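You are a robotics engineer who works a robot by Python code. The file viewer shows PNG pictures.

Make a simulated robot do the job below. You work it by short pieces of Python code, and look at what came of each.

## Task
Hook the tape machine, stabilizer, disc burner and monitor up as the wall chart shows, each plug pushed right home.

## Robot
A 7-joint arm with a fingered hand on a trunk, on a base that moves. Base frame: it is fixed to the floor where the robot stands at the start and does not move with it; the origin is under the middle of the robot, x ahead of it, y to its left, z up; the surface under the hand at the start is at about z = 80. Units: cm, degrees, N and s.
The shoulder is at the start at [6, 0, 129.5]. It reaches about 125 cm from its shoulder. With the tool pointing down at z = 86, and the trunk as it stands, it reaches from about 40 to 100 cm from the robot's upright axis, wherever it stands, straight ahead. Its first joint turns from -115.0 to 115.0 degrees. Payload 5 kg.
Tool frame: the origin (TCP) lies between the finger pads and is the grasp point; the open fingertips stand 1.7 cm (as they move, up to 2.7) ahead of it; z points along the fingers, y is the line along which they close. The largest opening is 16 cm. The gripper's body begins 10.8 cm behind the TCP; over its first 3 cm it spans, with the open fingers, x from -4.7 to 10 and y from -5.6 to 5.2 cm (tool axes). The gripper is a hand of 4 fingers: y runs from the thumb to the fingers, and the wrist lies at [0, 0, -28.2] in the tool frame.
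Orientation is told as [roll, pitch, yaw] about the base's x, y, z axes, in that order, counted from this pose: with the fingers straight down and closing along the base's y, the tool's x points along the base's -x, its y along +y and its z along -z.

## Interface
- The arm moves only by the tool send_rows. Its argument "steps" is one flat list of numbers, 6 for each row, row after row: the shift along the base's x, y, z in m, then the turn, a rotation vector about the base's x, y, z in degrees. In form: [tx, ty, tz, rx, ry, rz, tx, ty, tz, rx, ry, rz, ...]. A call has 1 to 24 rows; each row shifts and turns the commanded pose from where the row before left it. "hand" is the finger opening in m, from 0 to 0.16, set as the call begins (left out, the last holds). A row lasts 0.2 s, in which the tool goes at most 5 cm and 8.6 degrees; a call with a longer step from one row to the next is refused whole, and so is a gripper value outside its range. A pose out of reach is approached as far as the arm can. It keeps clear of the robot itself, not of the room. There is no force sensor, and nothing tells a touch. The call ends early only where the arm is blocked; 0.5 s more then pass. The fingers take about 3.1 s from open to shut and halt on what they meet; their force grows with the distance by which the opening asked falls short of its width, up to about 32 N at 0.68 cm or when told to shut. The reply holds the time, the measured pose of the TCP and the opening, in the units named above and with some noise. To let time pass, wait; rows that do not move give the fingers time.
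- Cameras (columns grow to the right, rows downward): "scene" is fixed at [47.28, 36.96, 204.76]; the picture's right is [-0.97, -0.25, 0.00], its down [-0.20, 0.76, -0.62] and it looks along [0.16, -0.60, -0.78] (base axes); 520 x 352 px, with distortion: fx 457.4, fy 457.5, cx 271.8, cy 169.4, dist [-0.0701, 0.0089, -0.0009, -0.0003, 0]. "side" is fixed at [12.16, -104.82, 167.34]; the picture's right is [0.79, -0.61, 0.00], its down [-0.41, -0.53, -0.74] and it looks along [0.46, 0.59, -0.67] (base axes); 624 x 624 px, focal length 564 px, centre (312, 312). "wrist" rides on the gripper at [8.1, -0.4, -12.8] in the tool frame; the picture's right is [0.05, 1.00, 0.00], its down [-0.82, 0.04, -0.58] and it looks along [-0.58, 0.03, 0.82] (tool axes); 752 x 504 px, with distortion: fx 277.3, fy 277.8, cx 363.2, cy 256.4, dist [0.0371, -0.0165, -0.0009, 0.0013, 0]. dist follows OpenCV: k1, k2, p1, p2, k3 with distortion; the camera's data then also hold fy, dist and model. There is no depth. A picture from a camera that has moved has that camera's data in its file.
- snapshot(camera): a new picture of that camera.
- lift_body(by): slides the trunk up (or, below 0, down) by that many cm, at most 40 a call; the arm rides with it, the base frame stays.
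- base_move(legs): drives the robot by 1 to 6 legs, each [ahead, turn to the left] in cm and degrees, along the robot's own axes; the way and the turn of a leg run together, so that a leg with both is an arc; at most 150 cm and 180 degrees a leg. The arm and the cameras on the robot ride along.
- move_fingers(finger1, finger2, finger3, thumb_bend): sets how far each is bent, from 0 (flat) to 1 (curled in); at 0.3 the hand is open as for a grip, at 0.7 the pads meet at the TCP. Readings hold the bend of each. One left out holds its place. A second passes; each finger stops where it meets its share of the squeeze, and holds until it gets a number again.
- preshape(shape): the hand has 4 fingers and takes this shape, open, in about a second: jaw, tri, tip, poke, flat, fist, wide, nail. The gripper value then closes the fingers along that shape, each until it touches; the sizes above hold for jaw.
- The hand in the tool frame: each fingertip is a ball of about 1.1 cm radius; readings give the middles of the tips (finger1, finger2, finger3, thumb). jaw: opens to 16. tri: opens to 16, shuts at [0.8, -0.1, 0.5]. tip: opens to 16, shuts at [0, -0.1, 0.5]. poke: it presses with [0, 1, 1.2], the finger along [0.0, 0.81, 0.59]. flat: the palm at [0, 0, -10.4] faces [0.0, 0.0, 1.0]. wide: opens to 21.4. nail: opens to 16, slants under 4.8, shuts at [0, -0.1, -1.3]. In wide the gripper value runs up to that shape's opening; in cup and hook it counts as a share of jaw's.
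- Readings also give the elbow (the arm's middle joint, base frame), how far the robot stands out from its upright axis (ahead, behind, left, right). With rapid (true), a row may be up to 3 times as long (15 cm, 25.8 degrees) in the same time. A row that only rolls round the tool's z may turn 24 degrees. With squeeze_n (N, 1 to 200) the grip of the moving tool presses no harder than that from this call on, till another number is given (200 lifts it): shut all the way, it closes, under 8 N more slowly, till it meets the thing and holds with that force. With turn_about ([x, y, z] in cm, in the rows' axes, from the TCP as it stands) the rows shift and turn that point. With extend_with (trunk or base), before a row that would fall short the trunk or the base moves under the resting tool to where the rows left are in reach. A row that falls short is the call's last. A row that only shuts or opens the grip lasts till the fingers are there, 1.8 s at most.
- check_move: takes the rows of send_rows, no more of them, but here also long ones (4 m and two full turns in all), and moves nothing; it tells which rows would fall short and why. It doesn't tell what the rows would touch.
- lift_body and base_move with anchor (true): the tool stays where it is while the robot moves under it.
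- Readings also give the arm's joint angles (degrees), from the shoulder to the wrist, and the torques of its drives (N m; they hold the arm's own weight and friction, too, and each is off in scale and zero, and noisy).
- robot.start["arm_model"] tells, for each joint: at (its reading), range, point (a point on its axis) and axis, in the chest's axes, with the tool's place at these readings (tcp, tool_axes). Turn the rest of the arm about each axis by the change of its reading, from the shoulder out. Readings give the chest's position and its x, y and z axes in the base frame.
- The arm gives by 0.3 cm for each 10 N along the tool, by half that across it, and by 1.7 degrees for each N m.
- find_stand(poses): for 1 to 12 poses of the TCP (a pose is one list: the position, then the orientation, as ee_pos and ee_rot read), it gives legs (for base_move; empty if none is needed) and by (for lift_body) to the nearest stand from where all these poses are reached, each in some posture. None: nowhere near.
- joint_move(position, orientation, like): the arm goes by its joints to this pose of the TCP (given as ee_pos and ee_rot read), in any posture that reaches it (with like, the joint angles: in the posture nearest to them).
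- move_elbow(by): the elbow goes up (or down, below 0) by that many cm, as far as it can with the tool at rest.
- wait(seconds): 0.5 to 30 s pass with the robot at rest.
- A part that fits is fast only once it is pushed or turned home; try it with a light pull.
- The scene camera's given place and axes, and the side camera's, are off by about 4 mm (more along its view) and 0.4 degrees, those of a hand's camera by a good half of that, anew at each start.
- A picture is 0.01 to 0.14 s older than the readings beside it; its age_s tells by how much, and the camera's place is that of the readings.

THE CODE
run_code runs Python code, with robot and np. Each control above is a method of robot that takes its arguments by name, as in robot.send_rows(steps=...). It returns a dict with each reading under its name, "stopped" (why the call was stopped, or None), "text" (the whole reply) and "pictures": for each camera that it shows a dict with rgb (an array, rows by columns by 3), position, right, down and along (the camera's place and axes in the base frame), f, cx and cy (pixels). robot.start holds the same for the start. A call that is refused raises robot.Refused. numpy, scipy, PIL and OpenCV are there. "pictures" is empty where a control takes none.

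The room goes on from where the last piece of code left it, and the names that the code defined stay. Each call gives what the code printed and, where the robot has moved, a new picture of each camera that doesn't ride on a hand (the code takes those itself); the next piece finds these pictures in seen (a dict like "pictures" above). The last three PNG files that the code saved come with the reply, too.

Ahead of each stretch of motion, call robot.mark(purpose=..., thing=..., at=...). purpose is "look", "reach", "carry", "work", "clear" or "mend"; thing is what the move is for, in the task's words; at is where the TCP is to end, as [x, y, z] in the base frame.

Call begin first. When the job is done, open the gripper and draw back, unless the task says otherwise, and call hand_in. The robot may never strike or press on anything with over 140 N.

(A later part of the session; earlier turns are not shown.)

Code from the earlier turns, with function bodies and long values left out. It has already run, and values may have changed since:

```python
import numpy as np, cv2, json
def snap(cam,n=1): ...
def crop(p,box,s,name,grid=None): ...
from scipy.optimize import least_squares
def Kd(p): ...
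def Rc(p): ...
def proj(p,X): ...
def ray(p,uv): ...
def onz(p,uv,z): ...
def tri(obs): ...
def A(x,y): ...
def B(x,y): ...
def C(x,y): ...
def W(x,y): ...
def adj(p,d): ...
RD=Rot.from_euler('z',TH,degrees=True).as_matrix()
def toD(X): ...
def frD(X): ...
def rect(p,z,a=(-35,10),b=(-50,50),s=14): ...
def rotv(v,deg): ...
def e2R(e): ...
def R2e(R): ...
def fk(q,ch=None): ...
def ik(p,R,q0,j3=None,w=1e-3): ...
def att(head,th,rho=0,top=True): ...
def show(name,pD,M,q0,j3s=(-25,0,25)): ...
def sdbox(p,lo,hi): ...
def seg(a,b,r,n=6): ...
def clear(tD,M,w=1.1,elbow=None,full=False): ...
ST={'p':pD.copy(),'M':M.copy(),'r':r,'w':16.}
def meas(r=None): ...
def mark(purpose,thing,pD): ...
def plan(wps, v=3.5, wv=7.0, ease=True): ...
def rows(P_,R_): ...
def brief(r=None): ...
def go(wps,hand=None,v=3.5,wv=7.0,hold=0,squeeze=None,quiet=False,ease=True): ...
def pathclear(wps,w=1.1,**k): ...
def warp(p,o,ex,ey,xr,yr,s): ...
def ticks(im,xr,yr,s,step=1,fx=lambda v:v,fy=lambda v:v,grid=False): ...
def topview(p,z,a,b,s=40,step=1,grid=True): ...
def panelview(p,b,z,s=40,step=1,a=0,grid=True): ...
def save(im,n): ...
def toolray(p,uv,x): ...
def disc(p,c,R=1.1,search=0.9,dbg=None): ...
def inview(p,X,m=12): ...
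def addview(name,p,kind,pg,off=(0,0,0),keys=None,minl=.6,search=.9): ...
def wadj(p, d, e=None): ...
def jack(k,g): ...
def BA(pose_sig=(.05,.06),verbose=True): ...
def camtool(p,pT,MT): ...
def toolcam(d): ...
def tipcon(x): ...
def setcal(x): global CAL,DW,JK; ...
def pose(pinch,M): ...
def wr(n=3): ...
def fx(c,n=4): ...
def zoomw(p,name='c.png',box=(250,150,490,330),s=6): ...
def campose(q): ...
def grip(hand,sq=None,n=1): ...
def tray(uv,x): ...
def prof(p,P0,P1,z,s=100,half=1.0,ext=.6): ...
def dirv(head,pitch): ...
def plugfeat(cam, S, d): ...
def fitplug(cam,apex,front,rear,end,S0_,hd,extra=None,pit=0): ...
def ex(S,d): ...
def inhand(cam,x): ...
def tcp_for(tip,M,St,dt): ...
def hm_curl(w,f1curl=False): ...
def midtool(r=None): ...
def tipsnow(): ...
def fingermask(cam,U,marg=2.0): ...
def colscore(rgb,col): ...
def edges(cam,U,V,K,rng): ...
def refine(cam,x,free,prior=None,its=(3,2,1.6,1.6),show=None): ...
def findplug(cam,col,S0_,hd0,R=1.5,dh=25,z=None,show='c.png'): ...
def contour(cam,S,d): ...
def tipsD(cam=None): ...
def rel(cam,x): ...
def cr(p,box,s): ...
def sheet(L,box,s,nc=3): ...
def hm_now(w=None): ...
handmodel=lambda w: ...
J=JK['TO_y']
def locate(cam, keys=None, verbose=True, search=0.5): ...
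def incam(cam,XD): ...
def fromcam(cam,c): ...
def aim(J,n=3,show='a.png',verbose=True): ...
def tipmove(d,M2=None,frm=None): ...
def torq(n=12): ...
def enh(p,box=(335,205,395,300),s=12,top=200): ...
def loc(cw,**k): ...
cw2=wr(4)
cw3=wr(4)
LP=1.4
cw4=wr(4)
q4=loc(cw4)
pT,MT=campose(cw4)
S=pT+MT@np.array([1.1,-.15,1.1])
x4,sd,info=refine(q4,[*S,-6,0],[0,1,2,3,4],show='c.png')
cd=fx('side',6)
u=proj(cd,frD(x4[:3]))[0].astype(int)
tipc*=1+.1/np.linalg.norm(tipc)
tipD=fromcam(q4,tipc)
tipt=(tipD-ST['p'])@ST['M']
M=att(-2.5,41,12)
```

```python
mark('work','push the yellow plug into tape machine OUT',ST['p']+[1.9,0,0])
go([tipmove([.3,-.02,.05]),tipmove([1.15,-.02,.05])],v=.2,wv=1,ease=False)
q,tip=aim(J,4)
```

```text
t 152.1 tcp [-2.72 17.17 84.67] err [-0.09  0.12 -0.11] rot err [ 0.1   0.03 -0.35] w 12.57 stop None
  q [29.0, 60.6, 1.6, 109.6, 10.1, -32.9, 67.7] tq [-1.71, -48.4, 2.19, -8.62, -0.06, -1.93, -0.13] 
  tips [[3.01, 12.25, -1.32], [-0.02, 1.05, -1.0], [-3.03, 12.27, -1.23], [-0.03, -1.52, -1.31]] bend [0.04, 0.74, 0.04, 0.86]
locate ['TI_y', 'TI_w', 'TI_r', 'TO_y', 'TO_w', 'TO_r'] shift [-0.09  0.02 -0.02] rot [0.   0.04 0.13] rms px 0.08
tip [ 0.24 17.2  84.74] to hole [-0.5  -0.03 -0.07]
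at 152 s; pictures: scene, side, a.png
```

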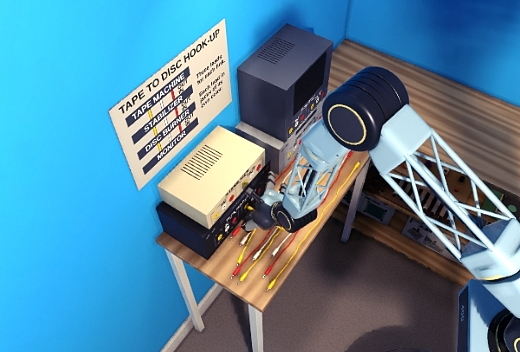

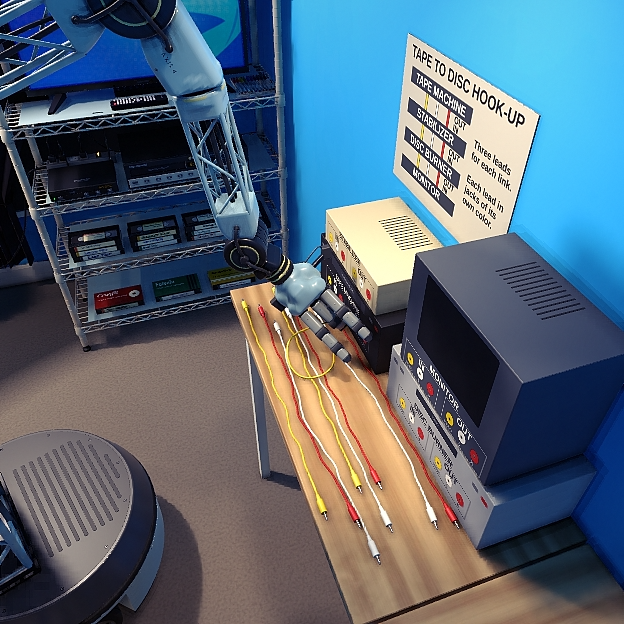

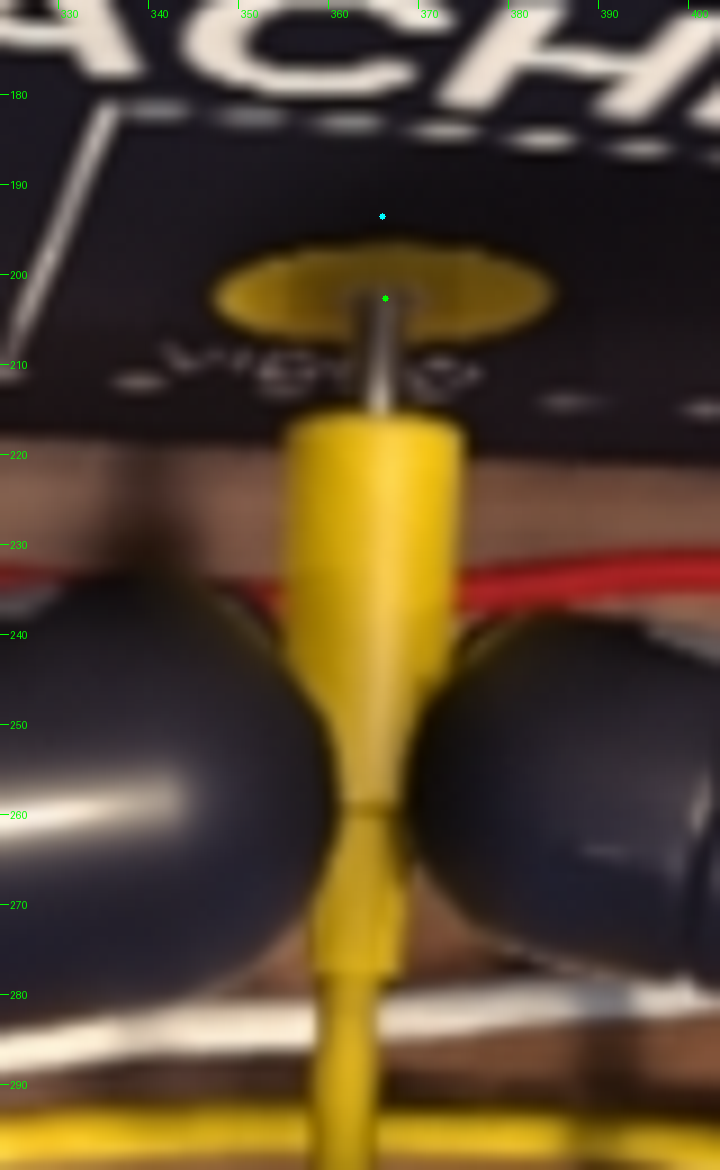

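```python
tipt=np.array([-.1,-.25,-.5])
go([tipmove([.6,0,-.02],att(-4.8,41,12))],v=.15,wv=1,ease=False)
q,tip=aim(J,4)
```

```text
t 153.4 tcp [-2.41 17.16 84.65] err [-0.36  0.12 -0.11] rot err [0.08 0.23 0.05] w 12.57 stop None
  q [27.4, 60.8, 0.6, 108.9, 13.6, -32.1, 67.6] tq [-1.1, -49.88, 1.58, -11.79, 0.04, -2.82, 0.03] 
  tips [[3.01, 12.25, -1.32], [-0.02, 1.05, -1.0], [-3.03, 12.27, -1.23], [-0.03, -1.52, -1.31]] bend [0.04, 0.74, 0.04, 0.86]
locate ['TI_y', 'TI_w', 'TI_r', 'TO_y', 'TO_w', 'TO_r'] shift [0.11 0.05 0.09] rot [-0.22 -0.06  0.23] rms px 0.09
tip [ 0.57 17.1  84.73] to hole [-0.83  0.07 -0.05]
at 153 s; pictures: scene, side, a.png
```

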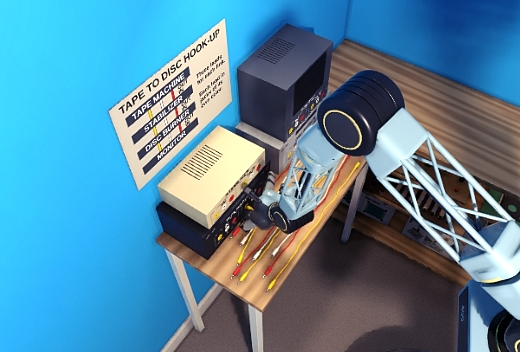

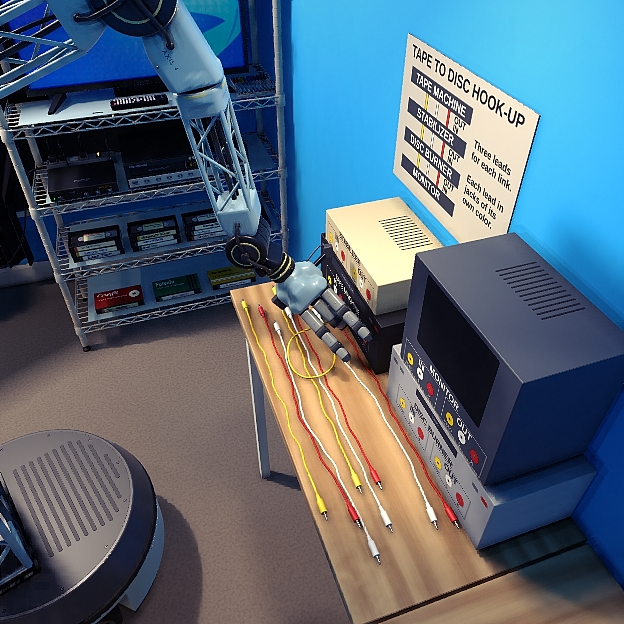

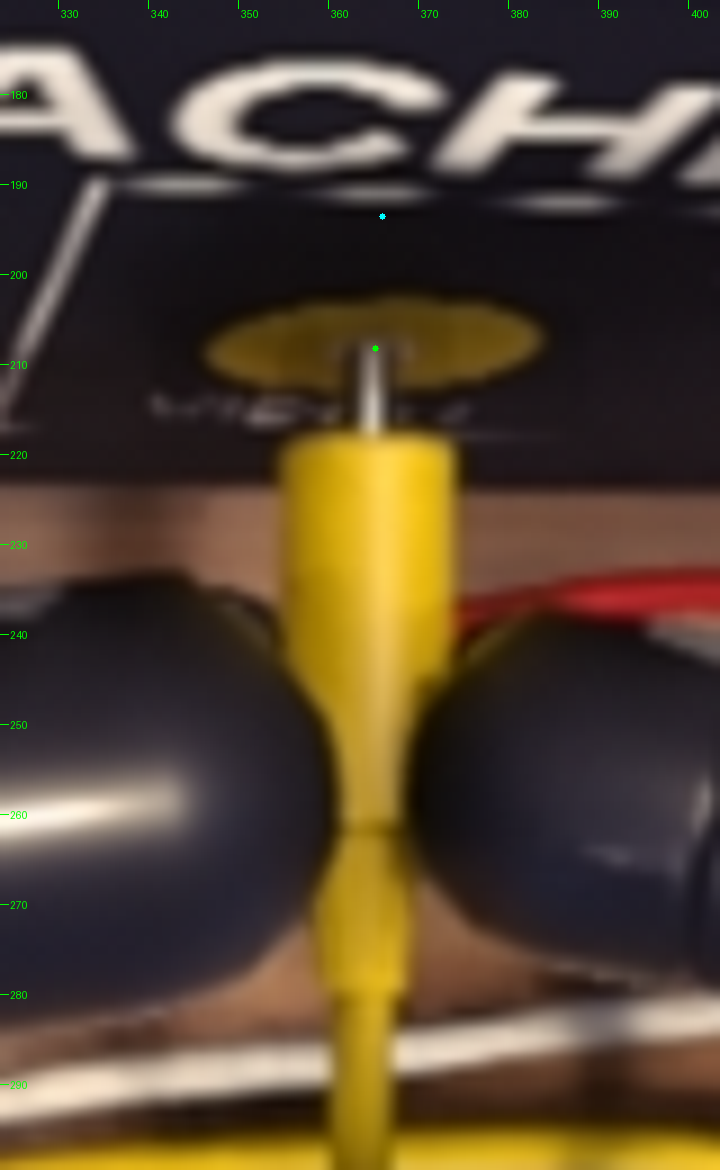

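```python
go([tipmove([-.42,0,0])],v=.2,wv=1,ease=False)
q,tip=aim(J,4)
```

```text
t 154.1 tcp [-2.43 17.17 84.69] err [ 0.04  0.14 -0.07] rot err [-0.07  0.11 -0.08] w 12.57 stop None
  q [27.4, 60.7, 0.6, 109.1, 13.6, -32.4, 67.6] tq [0.0, -47.19, 1.3, -5.6, 0.1, -1.57, -0.1] 
  tips [[3.01, 12.25, -1.32], [-0.02, 1.05, -1.0], [-3.03, 12.27, -1.23], [-0.03, -1.52, -1.31]] bend [0.04, 0.74, 0.04, 0.86]
locate ['TI_y', 'TI_w', 'TI_r', 'TO_y', 'TO_w', 'TO_r'] shift [ 0.13 -0.    0.05] rot [-0.06 -0.06  0.02] rms px 0.10
tip [ 0.56 17.09 84.73] to hole [-0.83  0.08 -0.06]
at 154 s; pictures: scene, side, a.png
```

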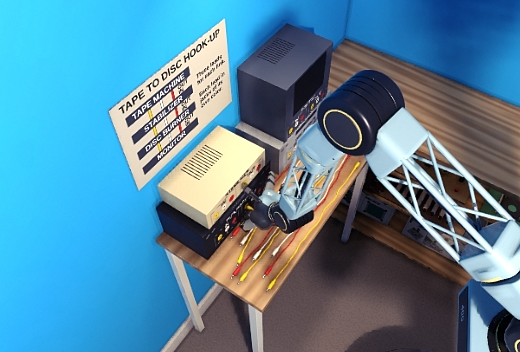

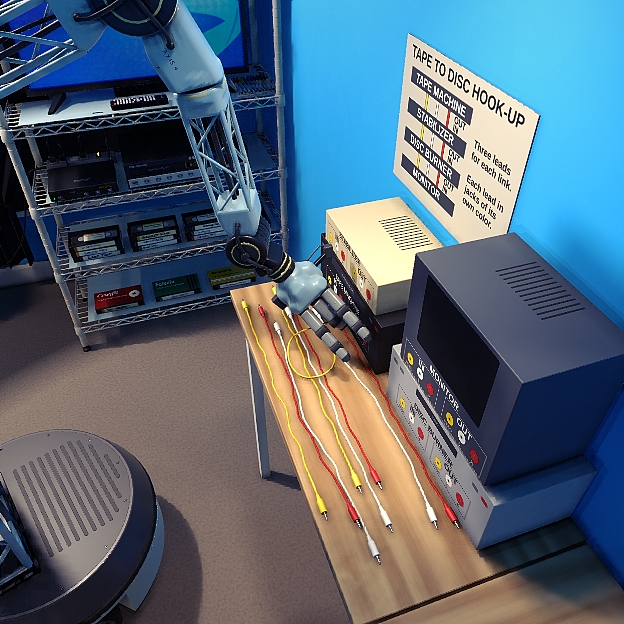

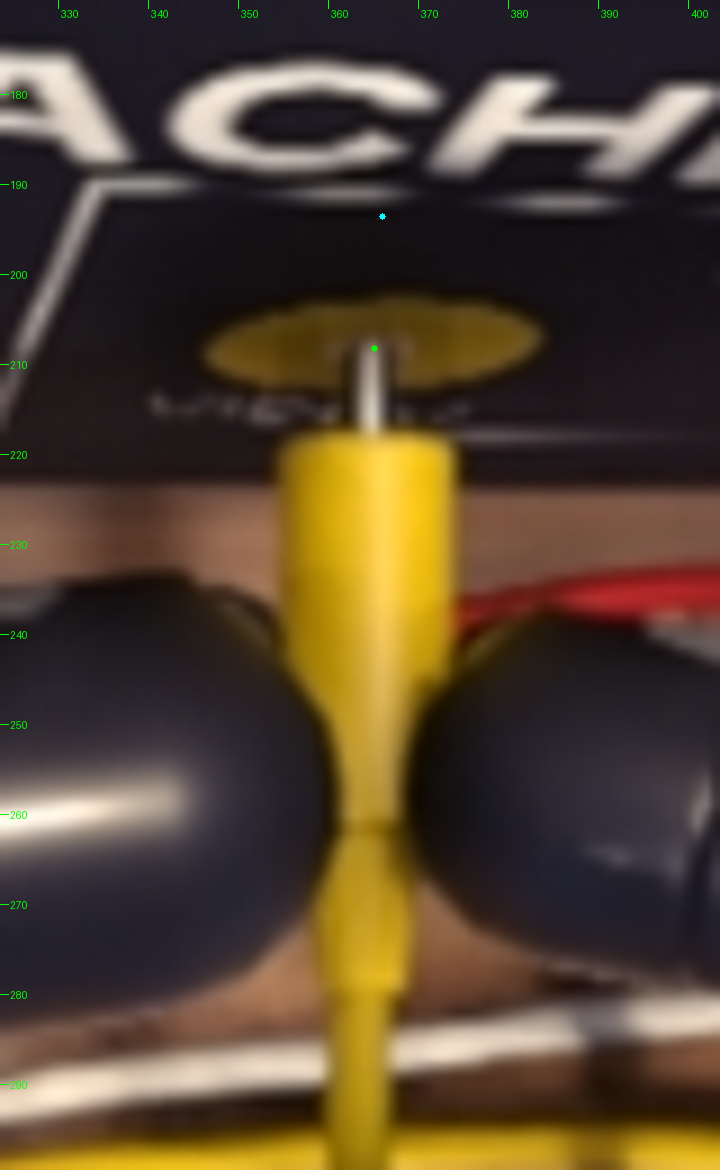

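```python
grip(1.25,20)
cwa=wr(4);qa=loc(cwa)
xs,sd,info=refine(qa,[J[0]-.68,J[1],J[2],0,0],[0,1,2,3,4],show='c.png');print(xs,sd,info);rel(cwa,xs)
xs,sd,info=refine(qa,[J[0]-.68,J[1],J[2],0,0],[0,1,3]);print(xs,sd,info);rel(cwa,xs)
```

```text
t 155.6 tcp [-2.42 17.18 84.66] err [ 0.05  0.14 -0.1 ] rot err [ 0.01  0.12 -0.12] w 1.31 stop None
  q [27.4, 60.7, 0.6, 109.0, 13.6, -32.4, 67.6] tq [-0.79, -47.11, 1.65, -5.55, 0.13, -1.54, -0.09] 
  tips [[3.02, 12.08, -1.02], [0.02, 1.74, -1.17], [-3.01, 12.11, -1.11], [0.01, -1.8, -1.42]] bend [0.04, 0.72, 0.04, 0.58]
locate ['TI_y', 'TI_w', 'TI_r', 'TO_y', 'TO_w', 'TO_r'] shift [ 0.13 -0.01  0.07] rot [-0.05 -0.06  0.05] rms px 0.09
[-0.87 17.27 84.87  1.97 12.49] [0.01 0.01 0.   0.83 2.57] {'body': 0.04, 'rear': -0.06, 'apex': 0.1, 'rel': -0.17, 'pin': -1.06, 'front': -0.14}
   thumb behind shoulder 2.38  left 2.09  above 0.40
   finger behind shoulder 2.63  left -1.41  above 0.95
[-0.92 17.23 84.67 -1.33  0.  ] [0.01 0.01 0.38] {'body': 0.03, 'rear': 0.26, 'apex': 1.47, 'rel': -0.34, 'pin': -0.99, 'front': 0.12}
   thumb behind shoulder 2.45  left 2.00  above 0.60
   finger behind shoulder 2.50  left -1.51  above 1.15
at 156 s; pictures: scene, side, c.png
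```

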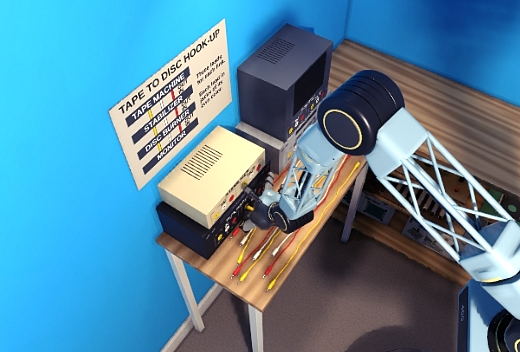

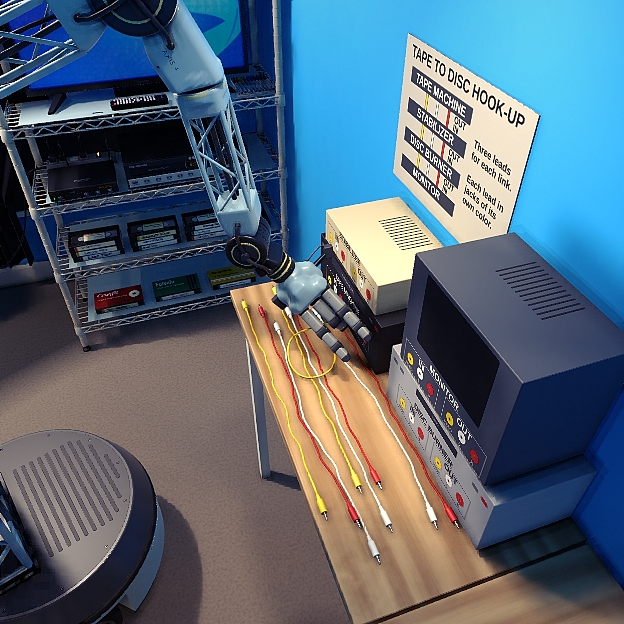

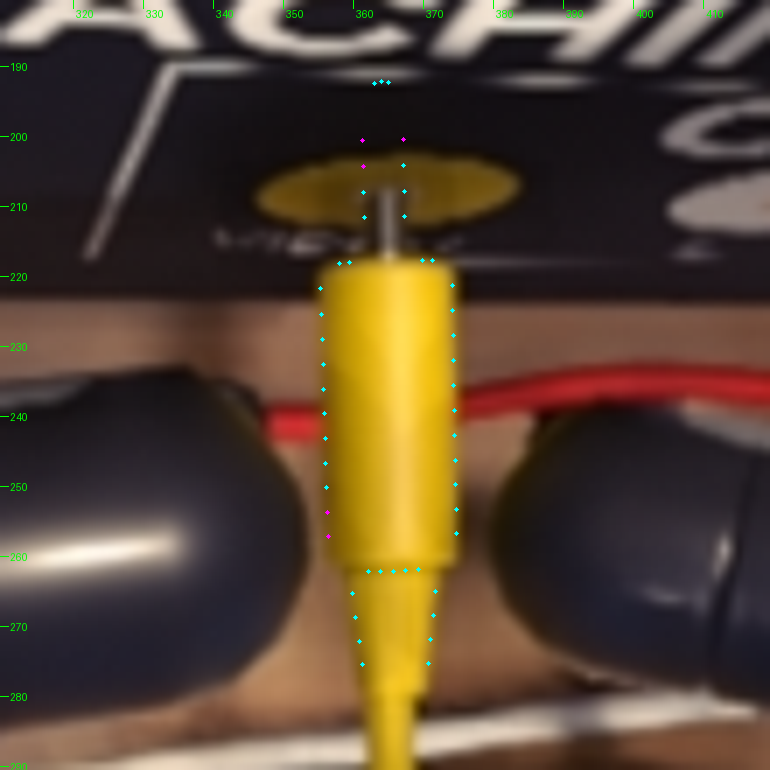

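```python
TC=toolcam(DW)
def toolpose(q):
    MT=RD.T@Rc(q).T@Rc(TC);return toD(q['position'])-MT@TC['position'],MT
pA,MA=toolpose(qa);OFF=pA-ST['p'];print('arm offset',OFF)
PIN=np.array([0,-.17,-1.25])
def at(pinch,M): p,M=pose(pinch,M);return (p-OFF,M)
M=att(-9,48,12)
g=np.array([xs[0]-2.8,J[1]+.03,J[2]])
go([at(g,M)],v=.5,wv=3)
grip(0.0,25)
cwb=wr(4);qb=loc(cwb);pA,MA=toolpose(qb);print('pinch',pA+MA@midtool())
go([at(g+[1.15,0,0],M)],v=.25,ease=False)
cwc=wr(4);qc=loc(cwc);pA,MA=toolpose(qc);print('pinch',pA+MA@midtool())
save(sheet([('regrip',cwb),('push',cwc)],(315,180,415,300),7,2),'a.png')
```

```text
arm offset [ 0.04  0.17 -0.1 ]
t 157.1 tcp [-2.94 16.76 83.91] err [-0.05  0.21 -0.08] rot err [ 0.08  0.13 -0.1 ] w 1.35 stop None
  q [28.1, 63.6, 1.7, 110.7, 13.6, -43.7, 70.4] tq [-0.52, -46.84, 1.19, -5.25, 0.0, -1.52, -0.22] 
  tips [[2.99, 12.18, -1.22], [0.02, 1.74, -1.17], [-2.96, 12.49, -1.49], [0.01, -1.8, -1.42]] bend [0.03, 0.72, 0.01, 0.58]
t 158.4 tcp [-2.87 16.84 83.75] err [ 0.02  0.29 -0.24] rot err [0.14 0.24 0.17] w 0.37 stop None
  q [28.0, 63.6, 1.7, 110.7, 13.6, -43.6, 70.3] tq [1.4, -48.7, -1.21, -5.04, 0.39, -2.12, -0.15] 
  tips [[2.97, 11.16, -0.4], [0.07, 0.82, -1.34], [-3.1, 11.35, -0.52], [-0.05, -1.4, -1.58]] bend [0.13, 0.75, 0.12, 0.88]
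locate ['TI_y', 'TI_w', 'TI_r', 'TO_y', 'TO_w', 'TO_r'] shift [-0.04  0.09  0.05] rot [-0.02  0.01  0.02] rms px 0.06
pinch [-3.93 17.51 84.71]
t 159.8 tcp [-2.21 16.84 83.8 ] err [-0.46  0.29 -0.19] rot err [0.08 0.13 0.1 ] w 0.32 stop None
  q [27.9, 63.8, 1.7, 109.6, 13.9, -42.7, 70.0] tq [-0.86, -54.67, 1.09, -13.91, -0.25, -3.96, 0.0] 
  tips [[2.91, 9.55, 0.37], [0.07, 0.82, -1.34], [-3.0, 9.78, 0.38], [-0.05, -1.4, -1.58]] bend [0.26, 0.75, 0.24, 0.88]
locate ['TI_y', 'TI_w', 'TI_r', 'TO_w', 'TO_r'] shift [-0.07  0.1  -0.03] rot [-0.03  0.03  0.14] rms px 0.04
pinch [-3.29 17.5  84.7 ]
at 160 s; pictures: scene, side, a.png
```

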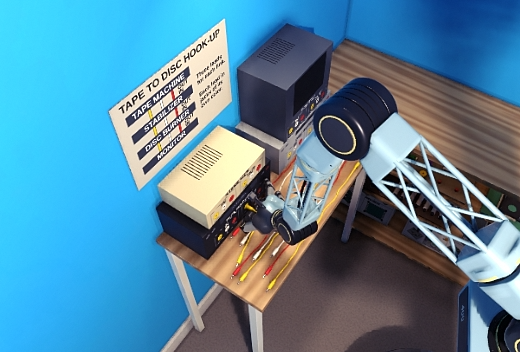

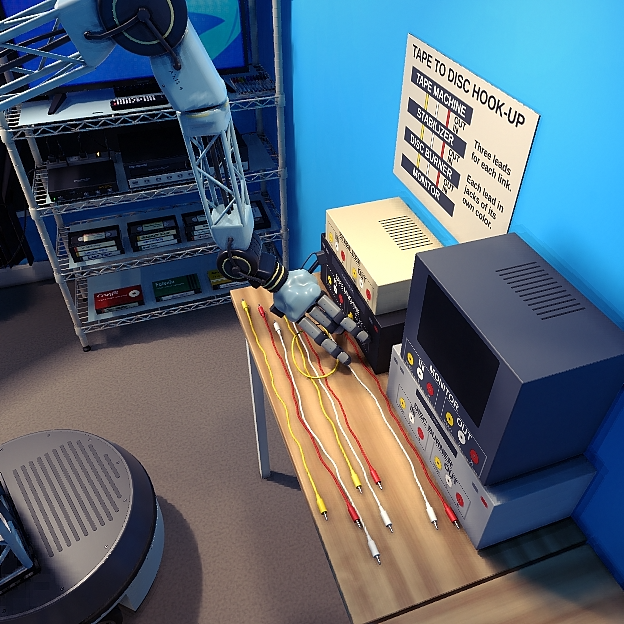

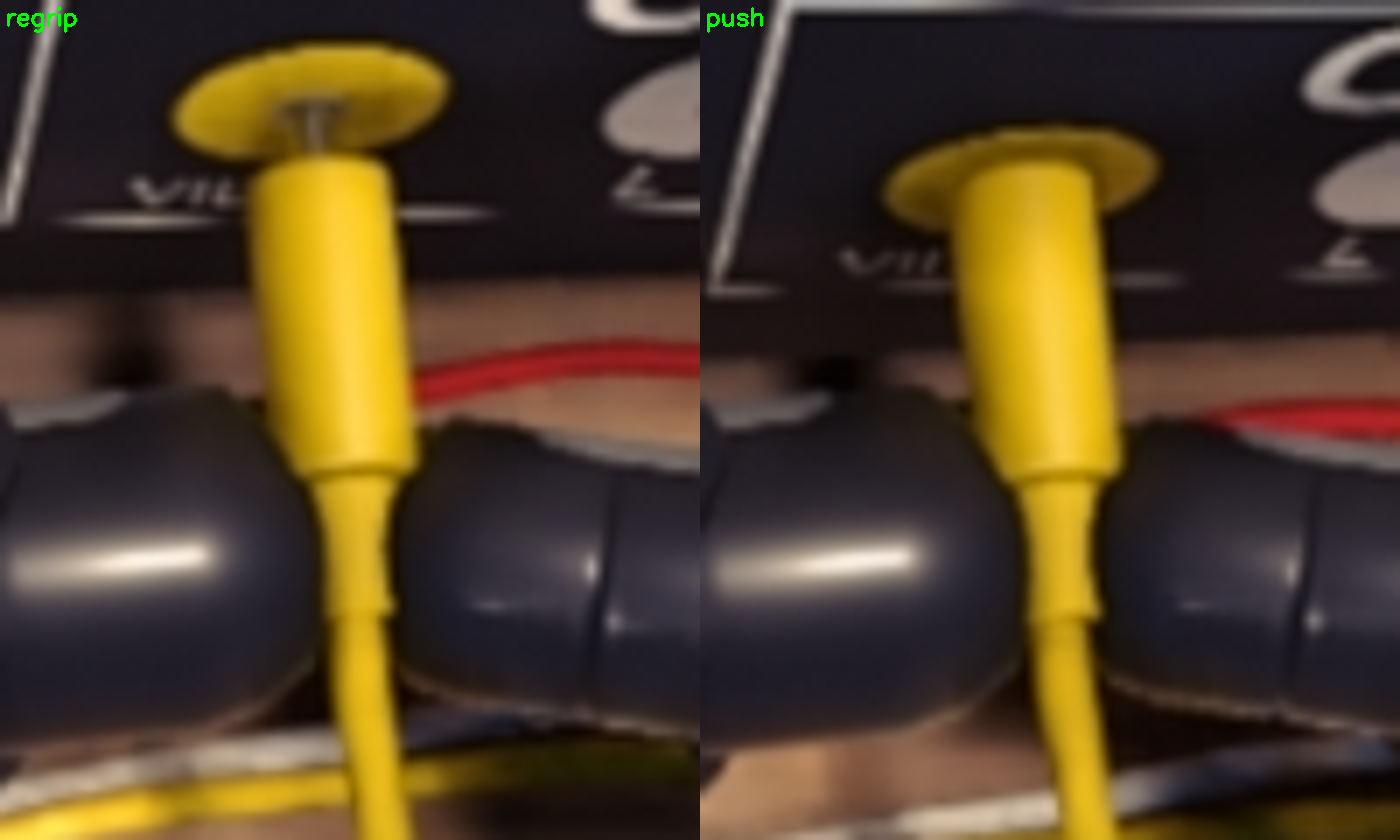

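```python
def seat(q,J,show=None,a0=-.05):
    # gap between shoulder and ring, from the body's outline (pin left out)
    x=np.array([J[0]+a0,J[1],J[2],0,0.])
    for rng in (3,2,1.5):
        U,V,K=contour(q,x[:3],dirv(x[3],x[4]));off,g=edges(q,U,V,K,rng);T=U+V*off[:,None]
        w=np.clip(g/12,0,1)*~fingermask(q,U,0)*np.array([{'pin':0,'body':1,'rel':0,'apex':0,'front':.5,'rear':1}[k] for k in K])
        w[K=='rear']=np.clip(g[K=='rear']/6,0,1)
        def f(y):
            xx=x.copy();xx[[0,1,3]]=y;U2=contour(q,xx[:3],dirv(xx[3],xx[4]))[0];return ((U2-T)*V).sum(1)*w/.35
        x[[0,1,3]]=least_squares(f,x[[0,1,3]],loss='cauchy',f_scale=1.5,x_scale=[.1,.1,2]).x
    U,V,K=contour(q,x[:3],dirv(x[3],x[4]));e=((T-U)*V).sum(1)
    print('seat gap %.2f  side %.2f  head %.1f'%(J[0]-x[0],x[1]-J[1],x[3]),{k:round(float(np.median(e[K==k])),2) for k in ('front','rear')})
    if show:
        c=U.mean(0).astype(int);box=(c[0]-45,c[1]-50,c[0]+45,c[1]+50);sc=6
        im=np.array(crop(q,box,sc,show,10))
        for u,ww in zip(U,w):
            if ww>.2: cv2.circle(im,tuple(np.round((u-box[:2]+.5)*sc).astype(int)),1,(0,255,255),-1)
        save(im,show)
    return J[0]-x[0]
seat(qb,J,a0=-.66);seat(qc,J)
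go([at(g+[1.38,0,0],M)],v=.25,ease=False)
cwd=wr(4);qd=loc(cwd);pA,MA=toolpose(qd);print('pinch',pA+MA@midtool());seat(qd,J,'c.png')
```

```text
seat gap 0.62  side 0.02  head -0.5 {'front': 0.08, 'rear': -0.01}
seat gap 0.02  side 0.00  head -0.4 {'front': 0.01, 'rear': -0.02}
t 160.2 tcp [-2.18 16.85 83.79] err [-0.66  0.29 -0.2 ] rot err [ 0.08  0.13 -0.  ] w 0.33 stop None
  q [27.8, 63.9, 1.7, 109.5, 14.1, -42.7, 70.0] tq [0.61, -58.1, 0.72, -16.72, -0.68, -4.8, -0.19] 
  tips [[2.91, 9.55, 0.37], [0.07, 0.82, -1.34], [-3.0, 9.78, 0.38], [-0.05, -1.4, -1.58]] bend [0.26, 0.75, 0.24, 0.88]
locate ['TI_y', 'TI_w', 'TI_r', 'TO_w', 'TO_r'] shift [-0.05  0.11 -0.04] rot [-0.04  0.02  0.07] rms px 0.05
pinch [-3.23 17.51 84.69]
seat gap -0.01  side 0.02  head 0.3 {'front': -0.05, 'rear': -0.0}
at 160 s; pictures: scene, side, c.png
```

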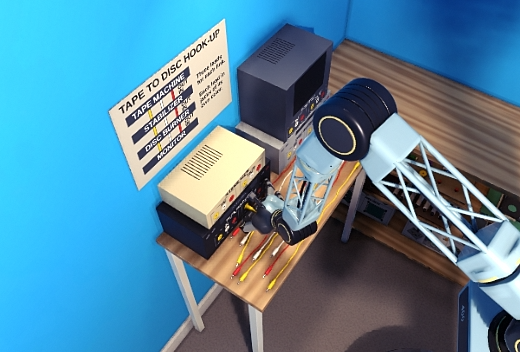

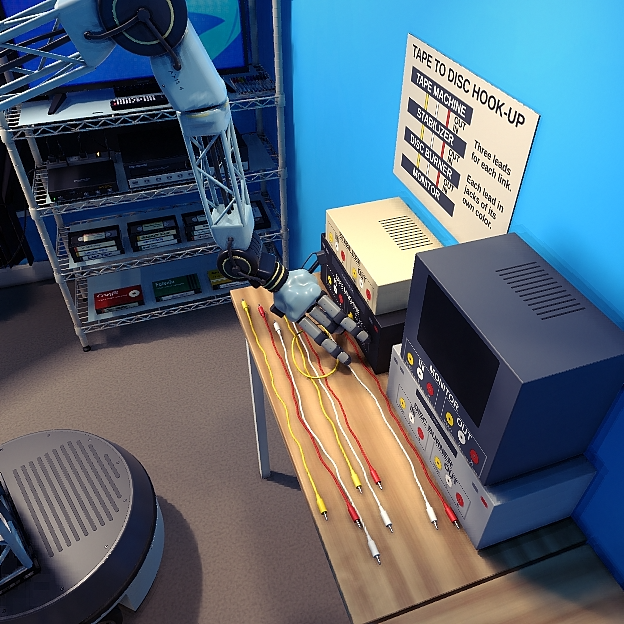

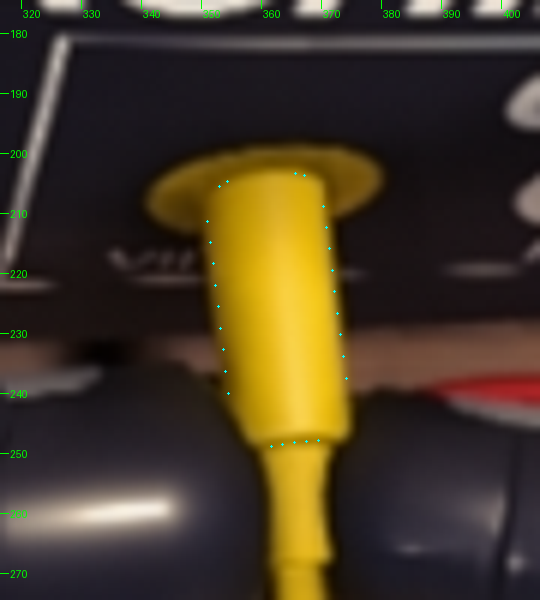

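```python
TQ0=np.array([-46.8,-5.3,-1.5])
def force(r=None):
    t=np.array((r or ST['r'])['joint torques'])[[1,3,5]];return np.round((TQ0-t)/[.46,.58,.19],1)
go([at(g+[0.55,0,0],M)],v=.3,ease=False);print(force())
cwd=wr(4);qd=loc(cwd);pA,MA=toolpose(qd);print('pinch',pA+MA@midtool());seat(qd,J,'c.png')
```

```text
t 161.0 tcp [-2.23 16.66 83.73] err [ 0.11  0.11 -0.26] rot err [0.08 0.13 0.2 ] w 0.22 stop None
  q [28.0, 63.8, 1.8, 109.9, 13.8, -43.1, 70.0] tq [1.78, -49.82, -0.87, -6.81, 0.68, -2.43, -0.08] 
  tips [[2.9, 9.48, 0.45], [0.05, 0.93, -1.28], [-3.0, 9.78, 0.38], [-0.03, -1.42, -1.54]] bend [0.26, 0.75, 0.24, 0.88]
[6.6 2.6 4.9]
locate ['TI_y', 'TI_w', 'TI_r', 'TO_y', 'TO_w', 'TO_r'] shift [ 0.02  0.03 -0.03] rot [-0.01 -0.   -0.05] rms px 0.06
pinch [-3.28 17.42 84.69]
seat gap -0.02  side -0.01  head 0.0 {'front': -0.17, 'rear': -0.05}
at 161 s; pictures: scene, side, c.png
```

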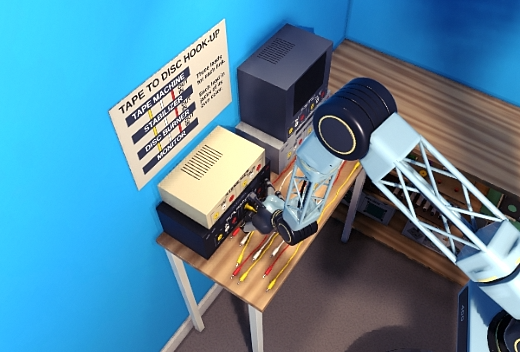

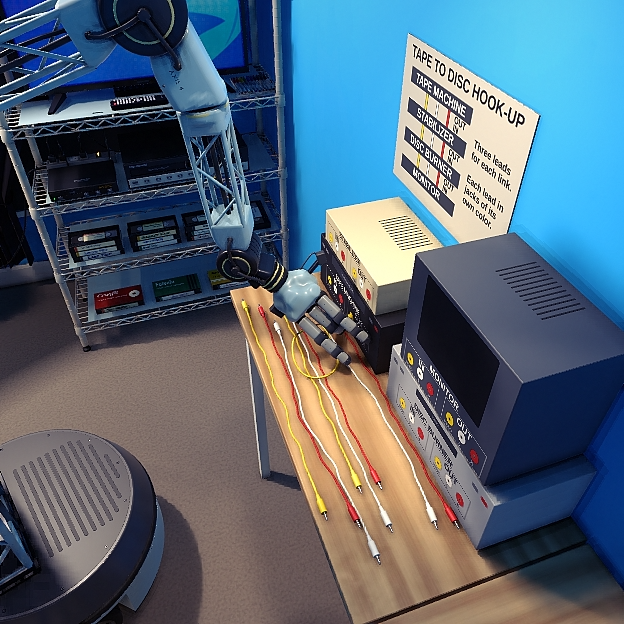

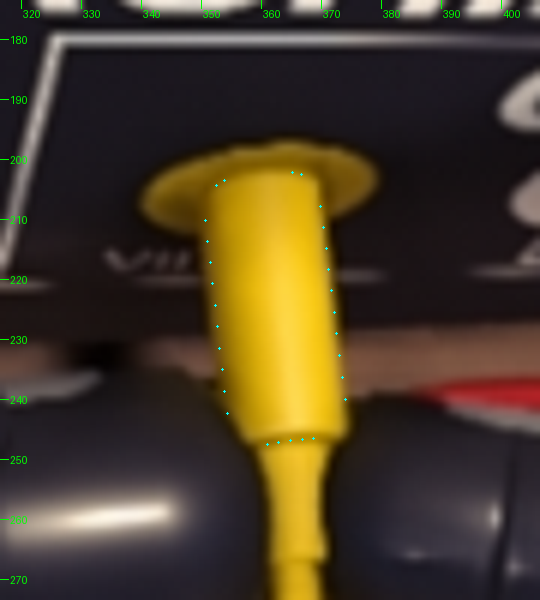

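```python
DONE={'TO_y':3}
cd=fx('side',6)
save(topview(cd,80.4,(-24,2),(-40,0),36,2),'a.png')
cs=fx('scene',6)
save(topview(cs,80.4,(-24,2),(-36,42),19,5),'b.png')
```

```text
at 161 s; pictures: a.png, b.png
```

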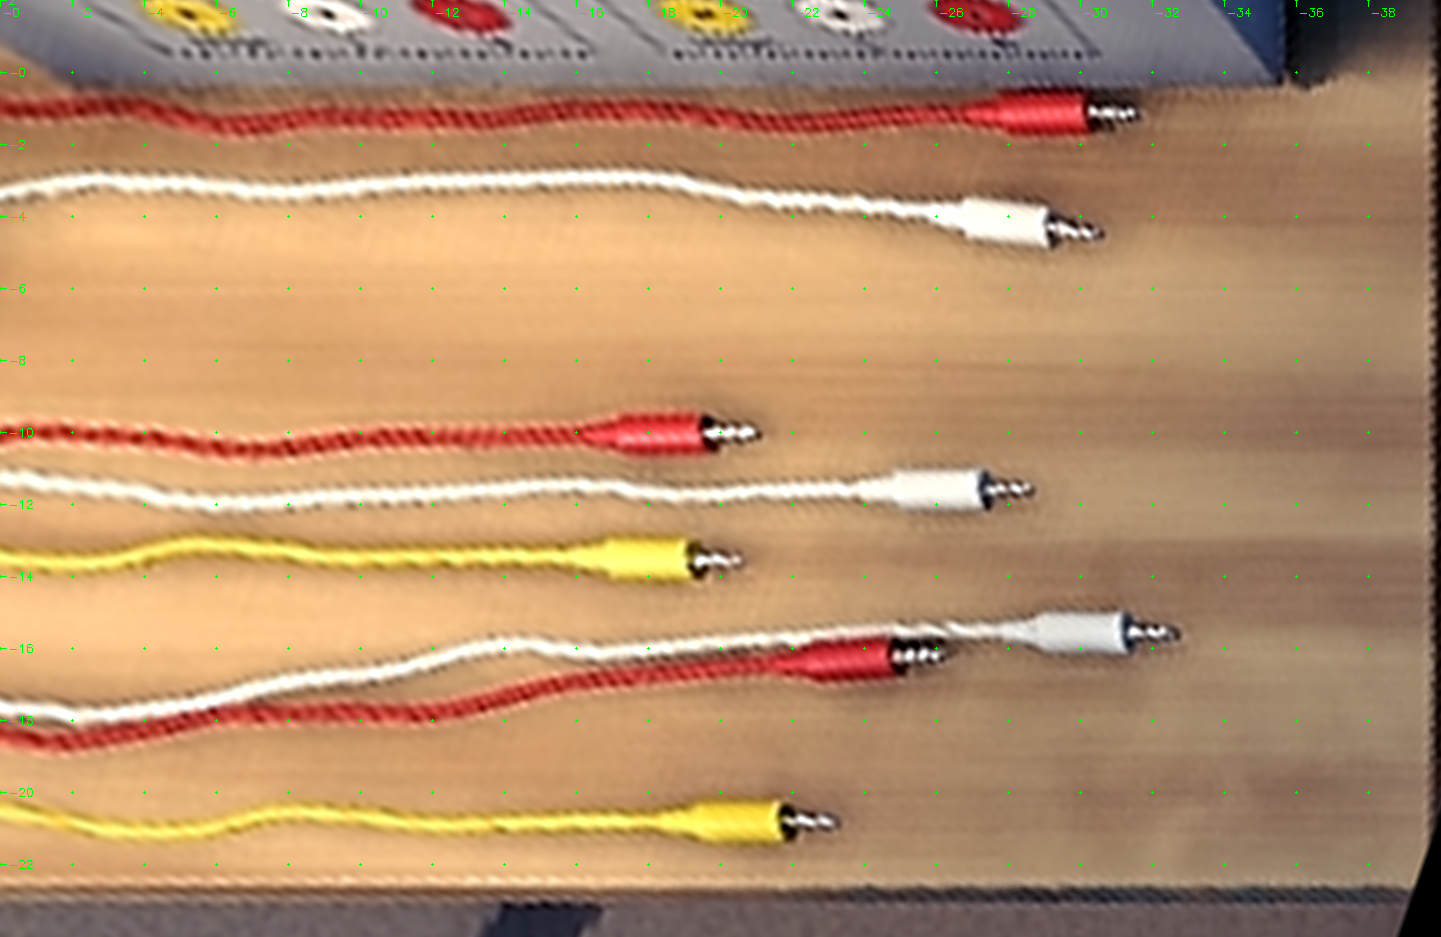

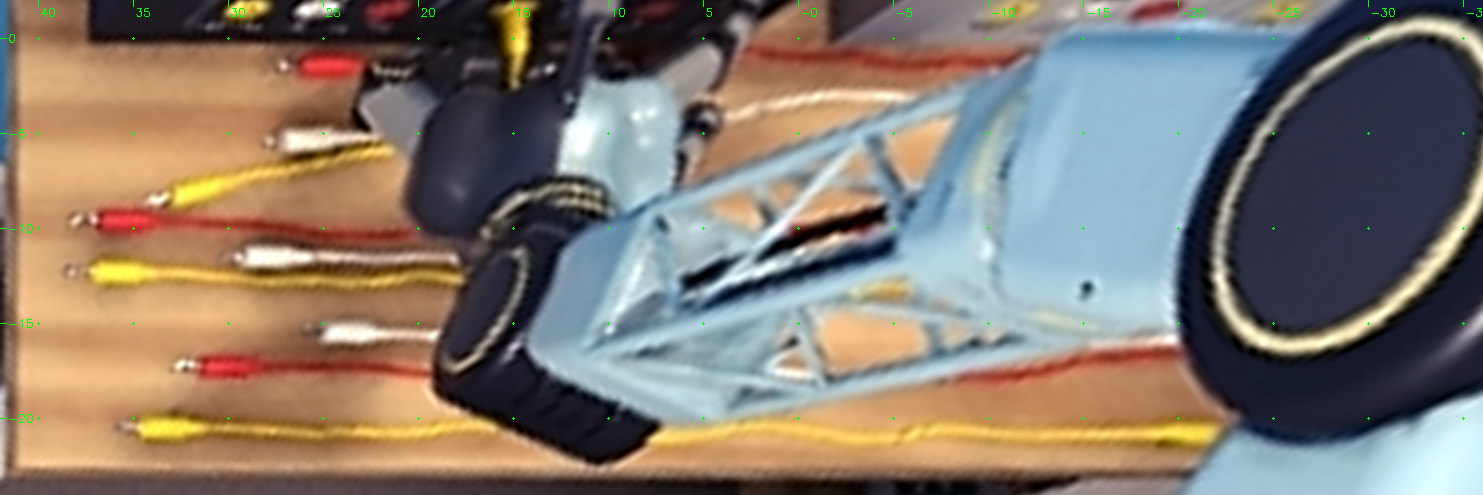

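```python
mark('clear','yellow plug in tape machine OUT',ST['p']+[-2,0,3])
p0=ST['p'].copy();M0=ST['M'].copy()
go([(p0+[-.12,0,0],M0)],quiet=True)
go([(p0+[-.12,0,0],M0)],hand=1.5,squeeze=200,hold=3,quiet=True)
cwd=wr(3);seat(loc(cwd),J)
M=att(-8,42,9)
mark('reach','white lead, pull its cord clear of the burner',[-2.5,-23.2,81])
wp=[at([-5.5,16.8,88.2],att(-9,46,11)),at([-7,8,88.5],att(-9,44,10))]
print(pathclear(wp,1.5,v=3))
go(wp,v=3,quiet=True)
wp=[at([-5.5,-14,87],M),at([-2.9,-23.0,84.2],M)]
print(pathclear(wp,.6,v=4))
go(wp,v=4,hand=.5)
cw=wr(3);q=loc(cw);pA,MA=toolpose(q);print('pinch',pA+MA@midtool(),'off',pA-ST['p'])
save(topview(q,80.3,(-12,1),(-36,-14),60,1),'a.png')
```

```text
locate ['TI_y', 'TI_w', 'TI_r', 'TO_y', 'TO_w', 'TO_r'] shift [-0.11  0.02  0.12] rot [ 0.05  0.02 -0.01] rms px 0.08
seat gap 0.00  side -0.00  head 2.3 {'front': -0.11, 'rear': -0.07}
(7, [('thumb/tape', 2.3), ('f2/tape', 2.7), ('f1/tape', 2.7), ('f1/stab', 3.8), ('cam/stab', 4.4), ('thumb/table', 4.6)])
(10, [('f1/burn', 1.2), ('thumb/burn', 1.3), ('f2/burn', 1.5), ('cam/mon', 2.1), ('thumb/table', 2.8), ('f2/table', 3.1)])
t 167.6 tcp [ -2.06 -23.76  83.4 ] err [ 0.1  -0.16 -0.01] rot err [-0.13 -0.03 -0.22] w 0.52 stop None
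  q [71.0, 72.7, 18.5, 78.7, -33.6, -8.9, 77.1] tq [-0.77, -54.25, 7.88, -10.45, -0.01, -1.4, -0.02] 
  tips [[3.0, 12.48, -1.55], [-0.03, 1.32, -1.2], [-2.95, 12.33, -1.23], [0.0, -1.46, -1.42]] bend [0.01, 0.74, 0.02, 0.86]
locate ['BI_r', 'BO_y', 'BO_r'] shift [-0.05  0.09 -0.  ] rot [-0.01  0.02  0.07] rms px 0.04
pinch [ -3.07 -23.3   84.29] off [-0.06 -0.05 -0.06]
at 168 s; pictures: scene, side, a.png
```

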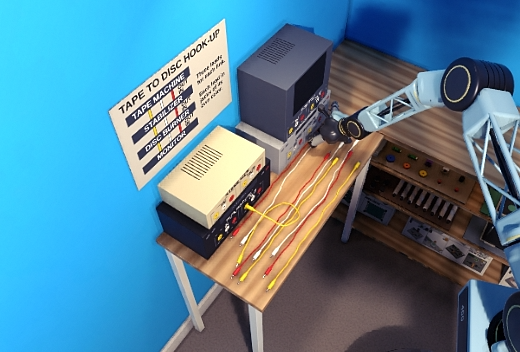

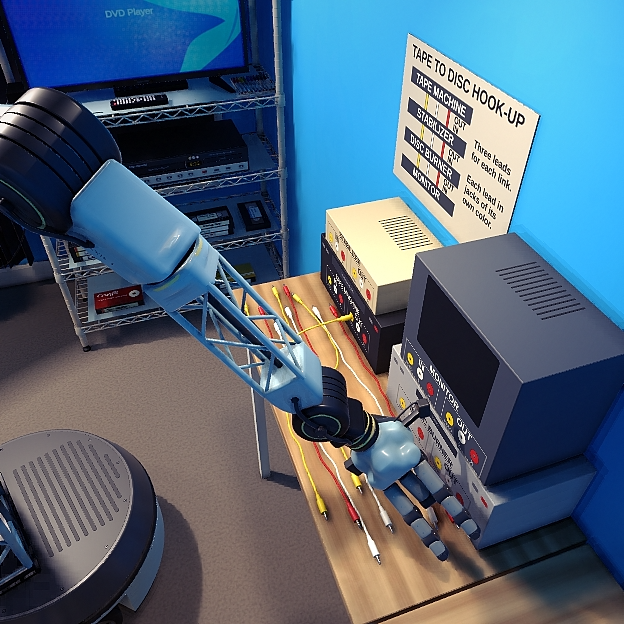

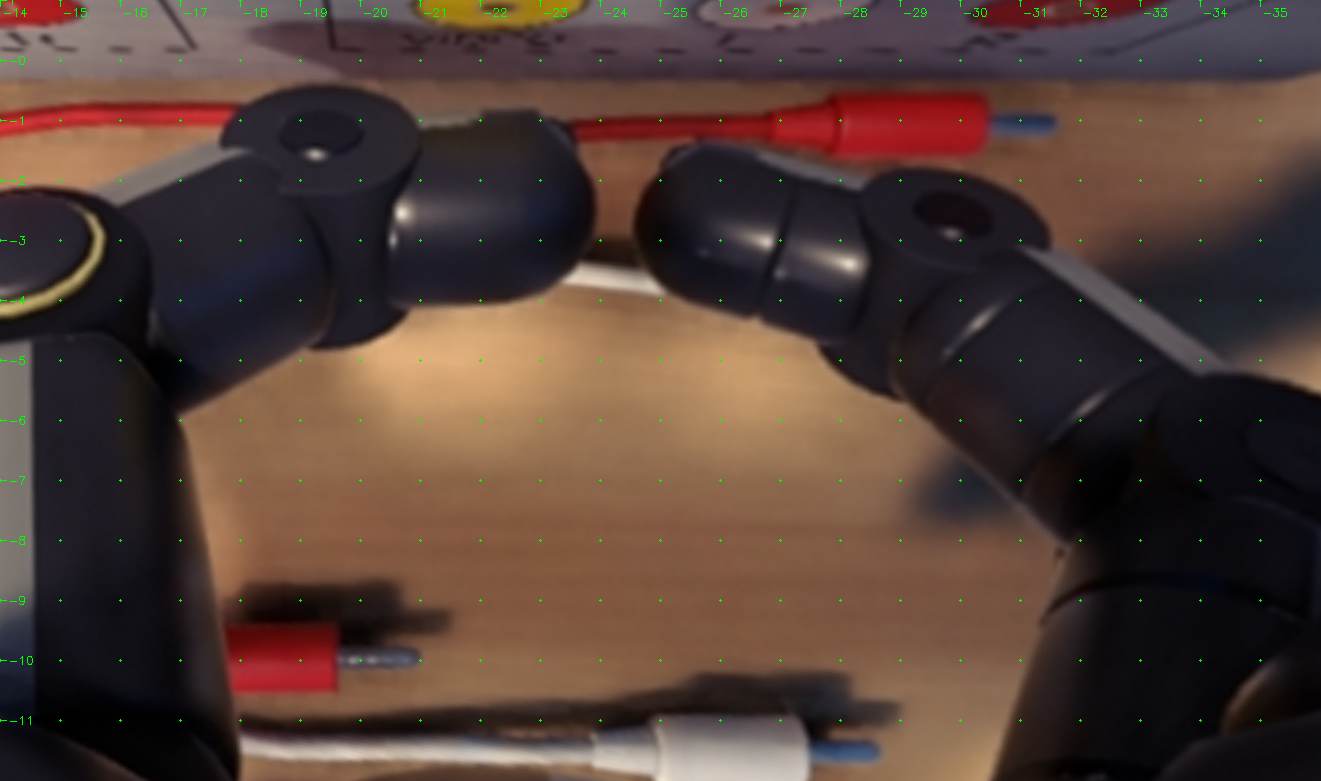

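```python
OFF=pA-ST['p']
M=att(-9,42,8.5)
wp=[at([-2.4,-23.1,82.4],M),at([-2.35,-23.1,81.36],M)]
print(pathclear(wp,.5,v=1))
go(wp,v=1.0,wv=3)
mark('work','white lead, pull its cord clear of the burner',[-7,-23.3,81])
M2=att(-25,42,9)
go([at([-4.5,-23.2,81.38],att(-14,42,8.7)),at([-8.0,-23.6,81.38],M2)],v=.8,wv=3)
cw=wr(3);q=loc(cw)
save(topview(q,80.4,(-14,1),(-36,-14),55,1),'a.png')
cd=fx('side',4);save(topview(cd,80.4,(-14,1),(-36,-14),55,1),'b.png')
```

```text
(5, [('thumb/table', -0.0), ('f3/table', 0.1), ('f2/table', 0.2), ('thumb/burn', 0.6), ('f1/burn', 0.7), ('f2/burn', 0.9)])
t 168.8 tcp [ -1.57 -23.28  80.52] err [-0.05  0.2  -0.01] rot err [ 0.28 -0.07  0.07] w 0.53 stop None
  q [70.2, 75.8, 18.4, 76.1, -32.7, -9.1, 77.0] tq [-0.85, -51.87, 7.89, -9.66, 0.03, -1.05, -0.19] 
  tips [[3.0, 12.48, -1.55], [-0.03, 1.32, -1.2], [-2.95, 12.33, -1.23], [0.0, -1.46, -1.42]] bend [0.01, 0.74, 0.02, 0.86]
t 171.4 tcp [ -7.14 -24.09  80.55] err [0.17 0.1  0.  ] rot err [ 0.34 -0.24 -0.06] w 0.53 stop None
  q [57.8, 70.6, -0.1, 86.1, -8.9, -19.6, 82.5] tq [0.27, -50.66, 0.25, -7.52, 0.35, -0.86, -0.28] 
  tips [[3.0, 12.48, -1.55], [-0.03, 1.32, -1.2], [-2.95, 12.33, -1.23], [0.02, -1.64, -1.4]] bend [0.01, 0.74, 0.02, 0.6]
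locate ['BI_r', 'BO_y', 'BO_w', 'BO_r'] shift [-0.05  0.06  0.06] rot [-0.05  0.    0.07] rms px 0.03
at 172 s; pictures: scene, side, a.png, b.png
```

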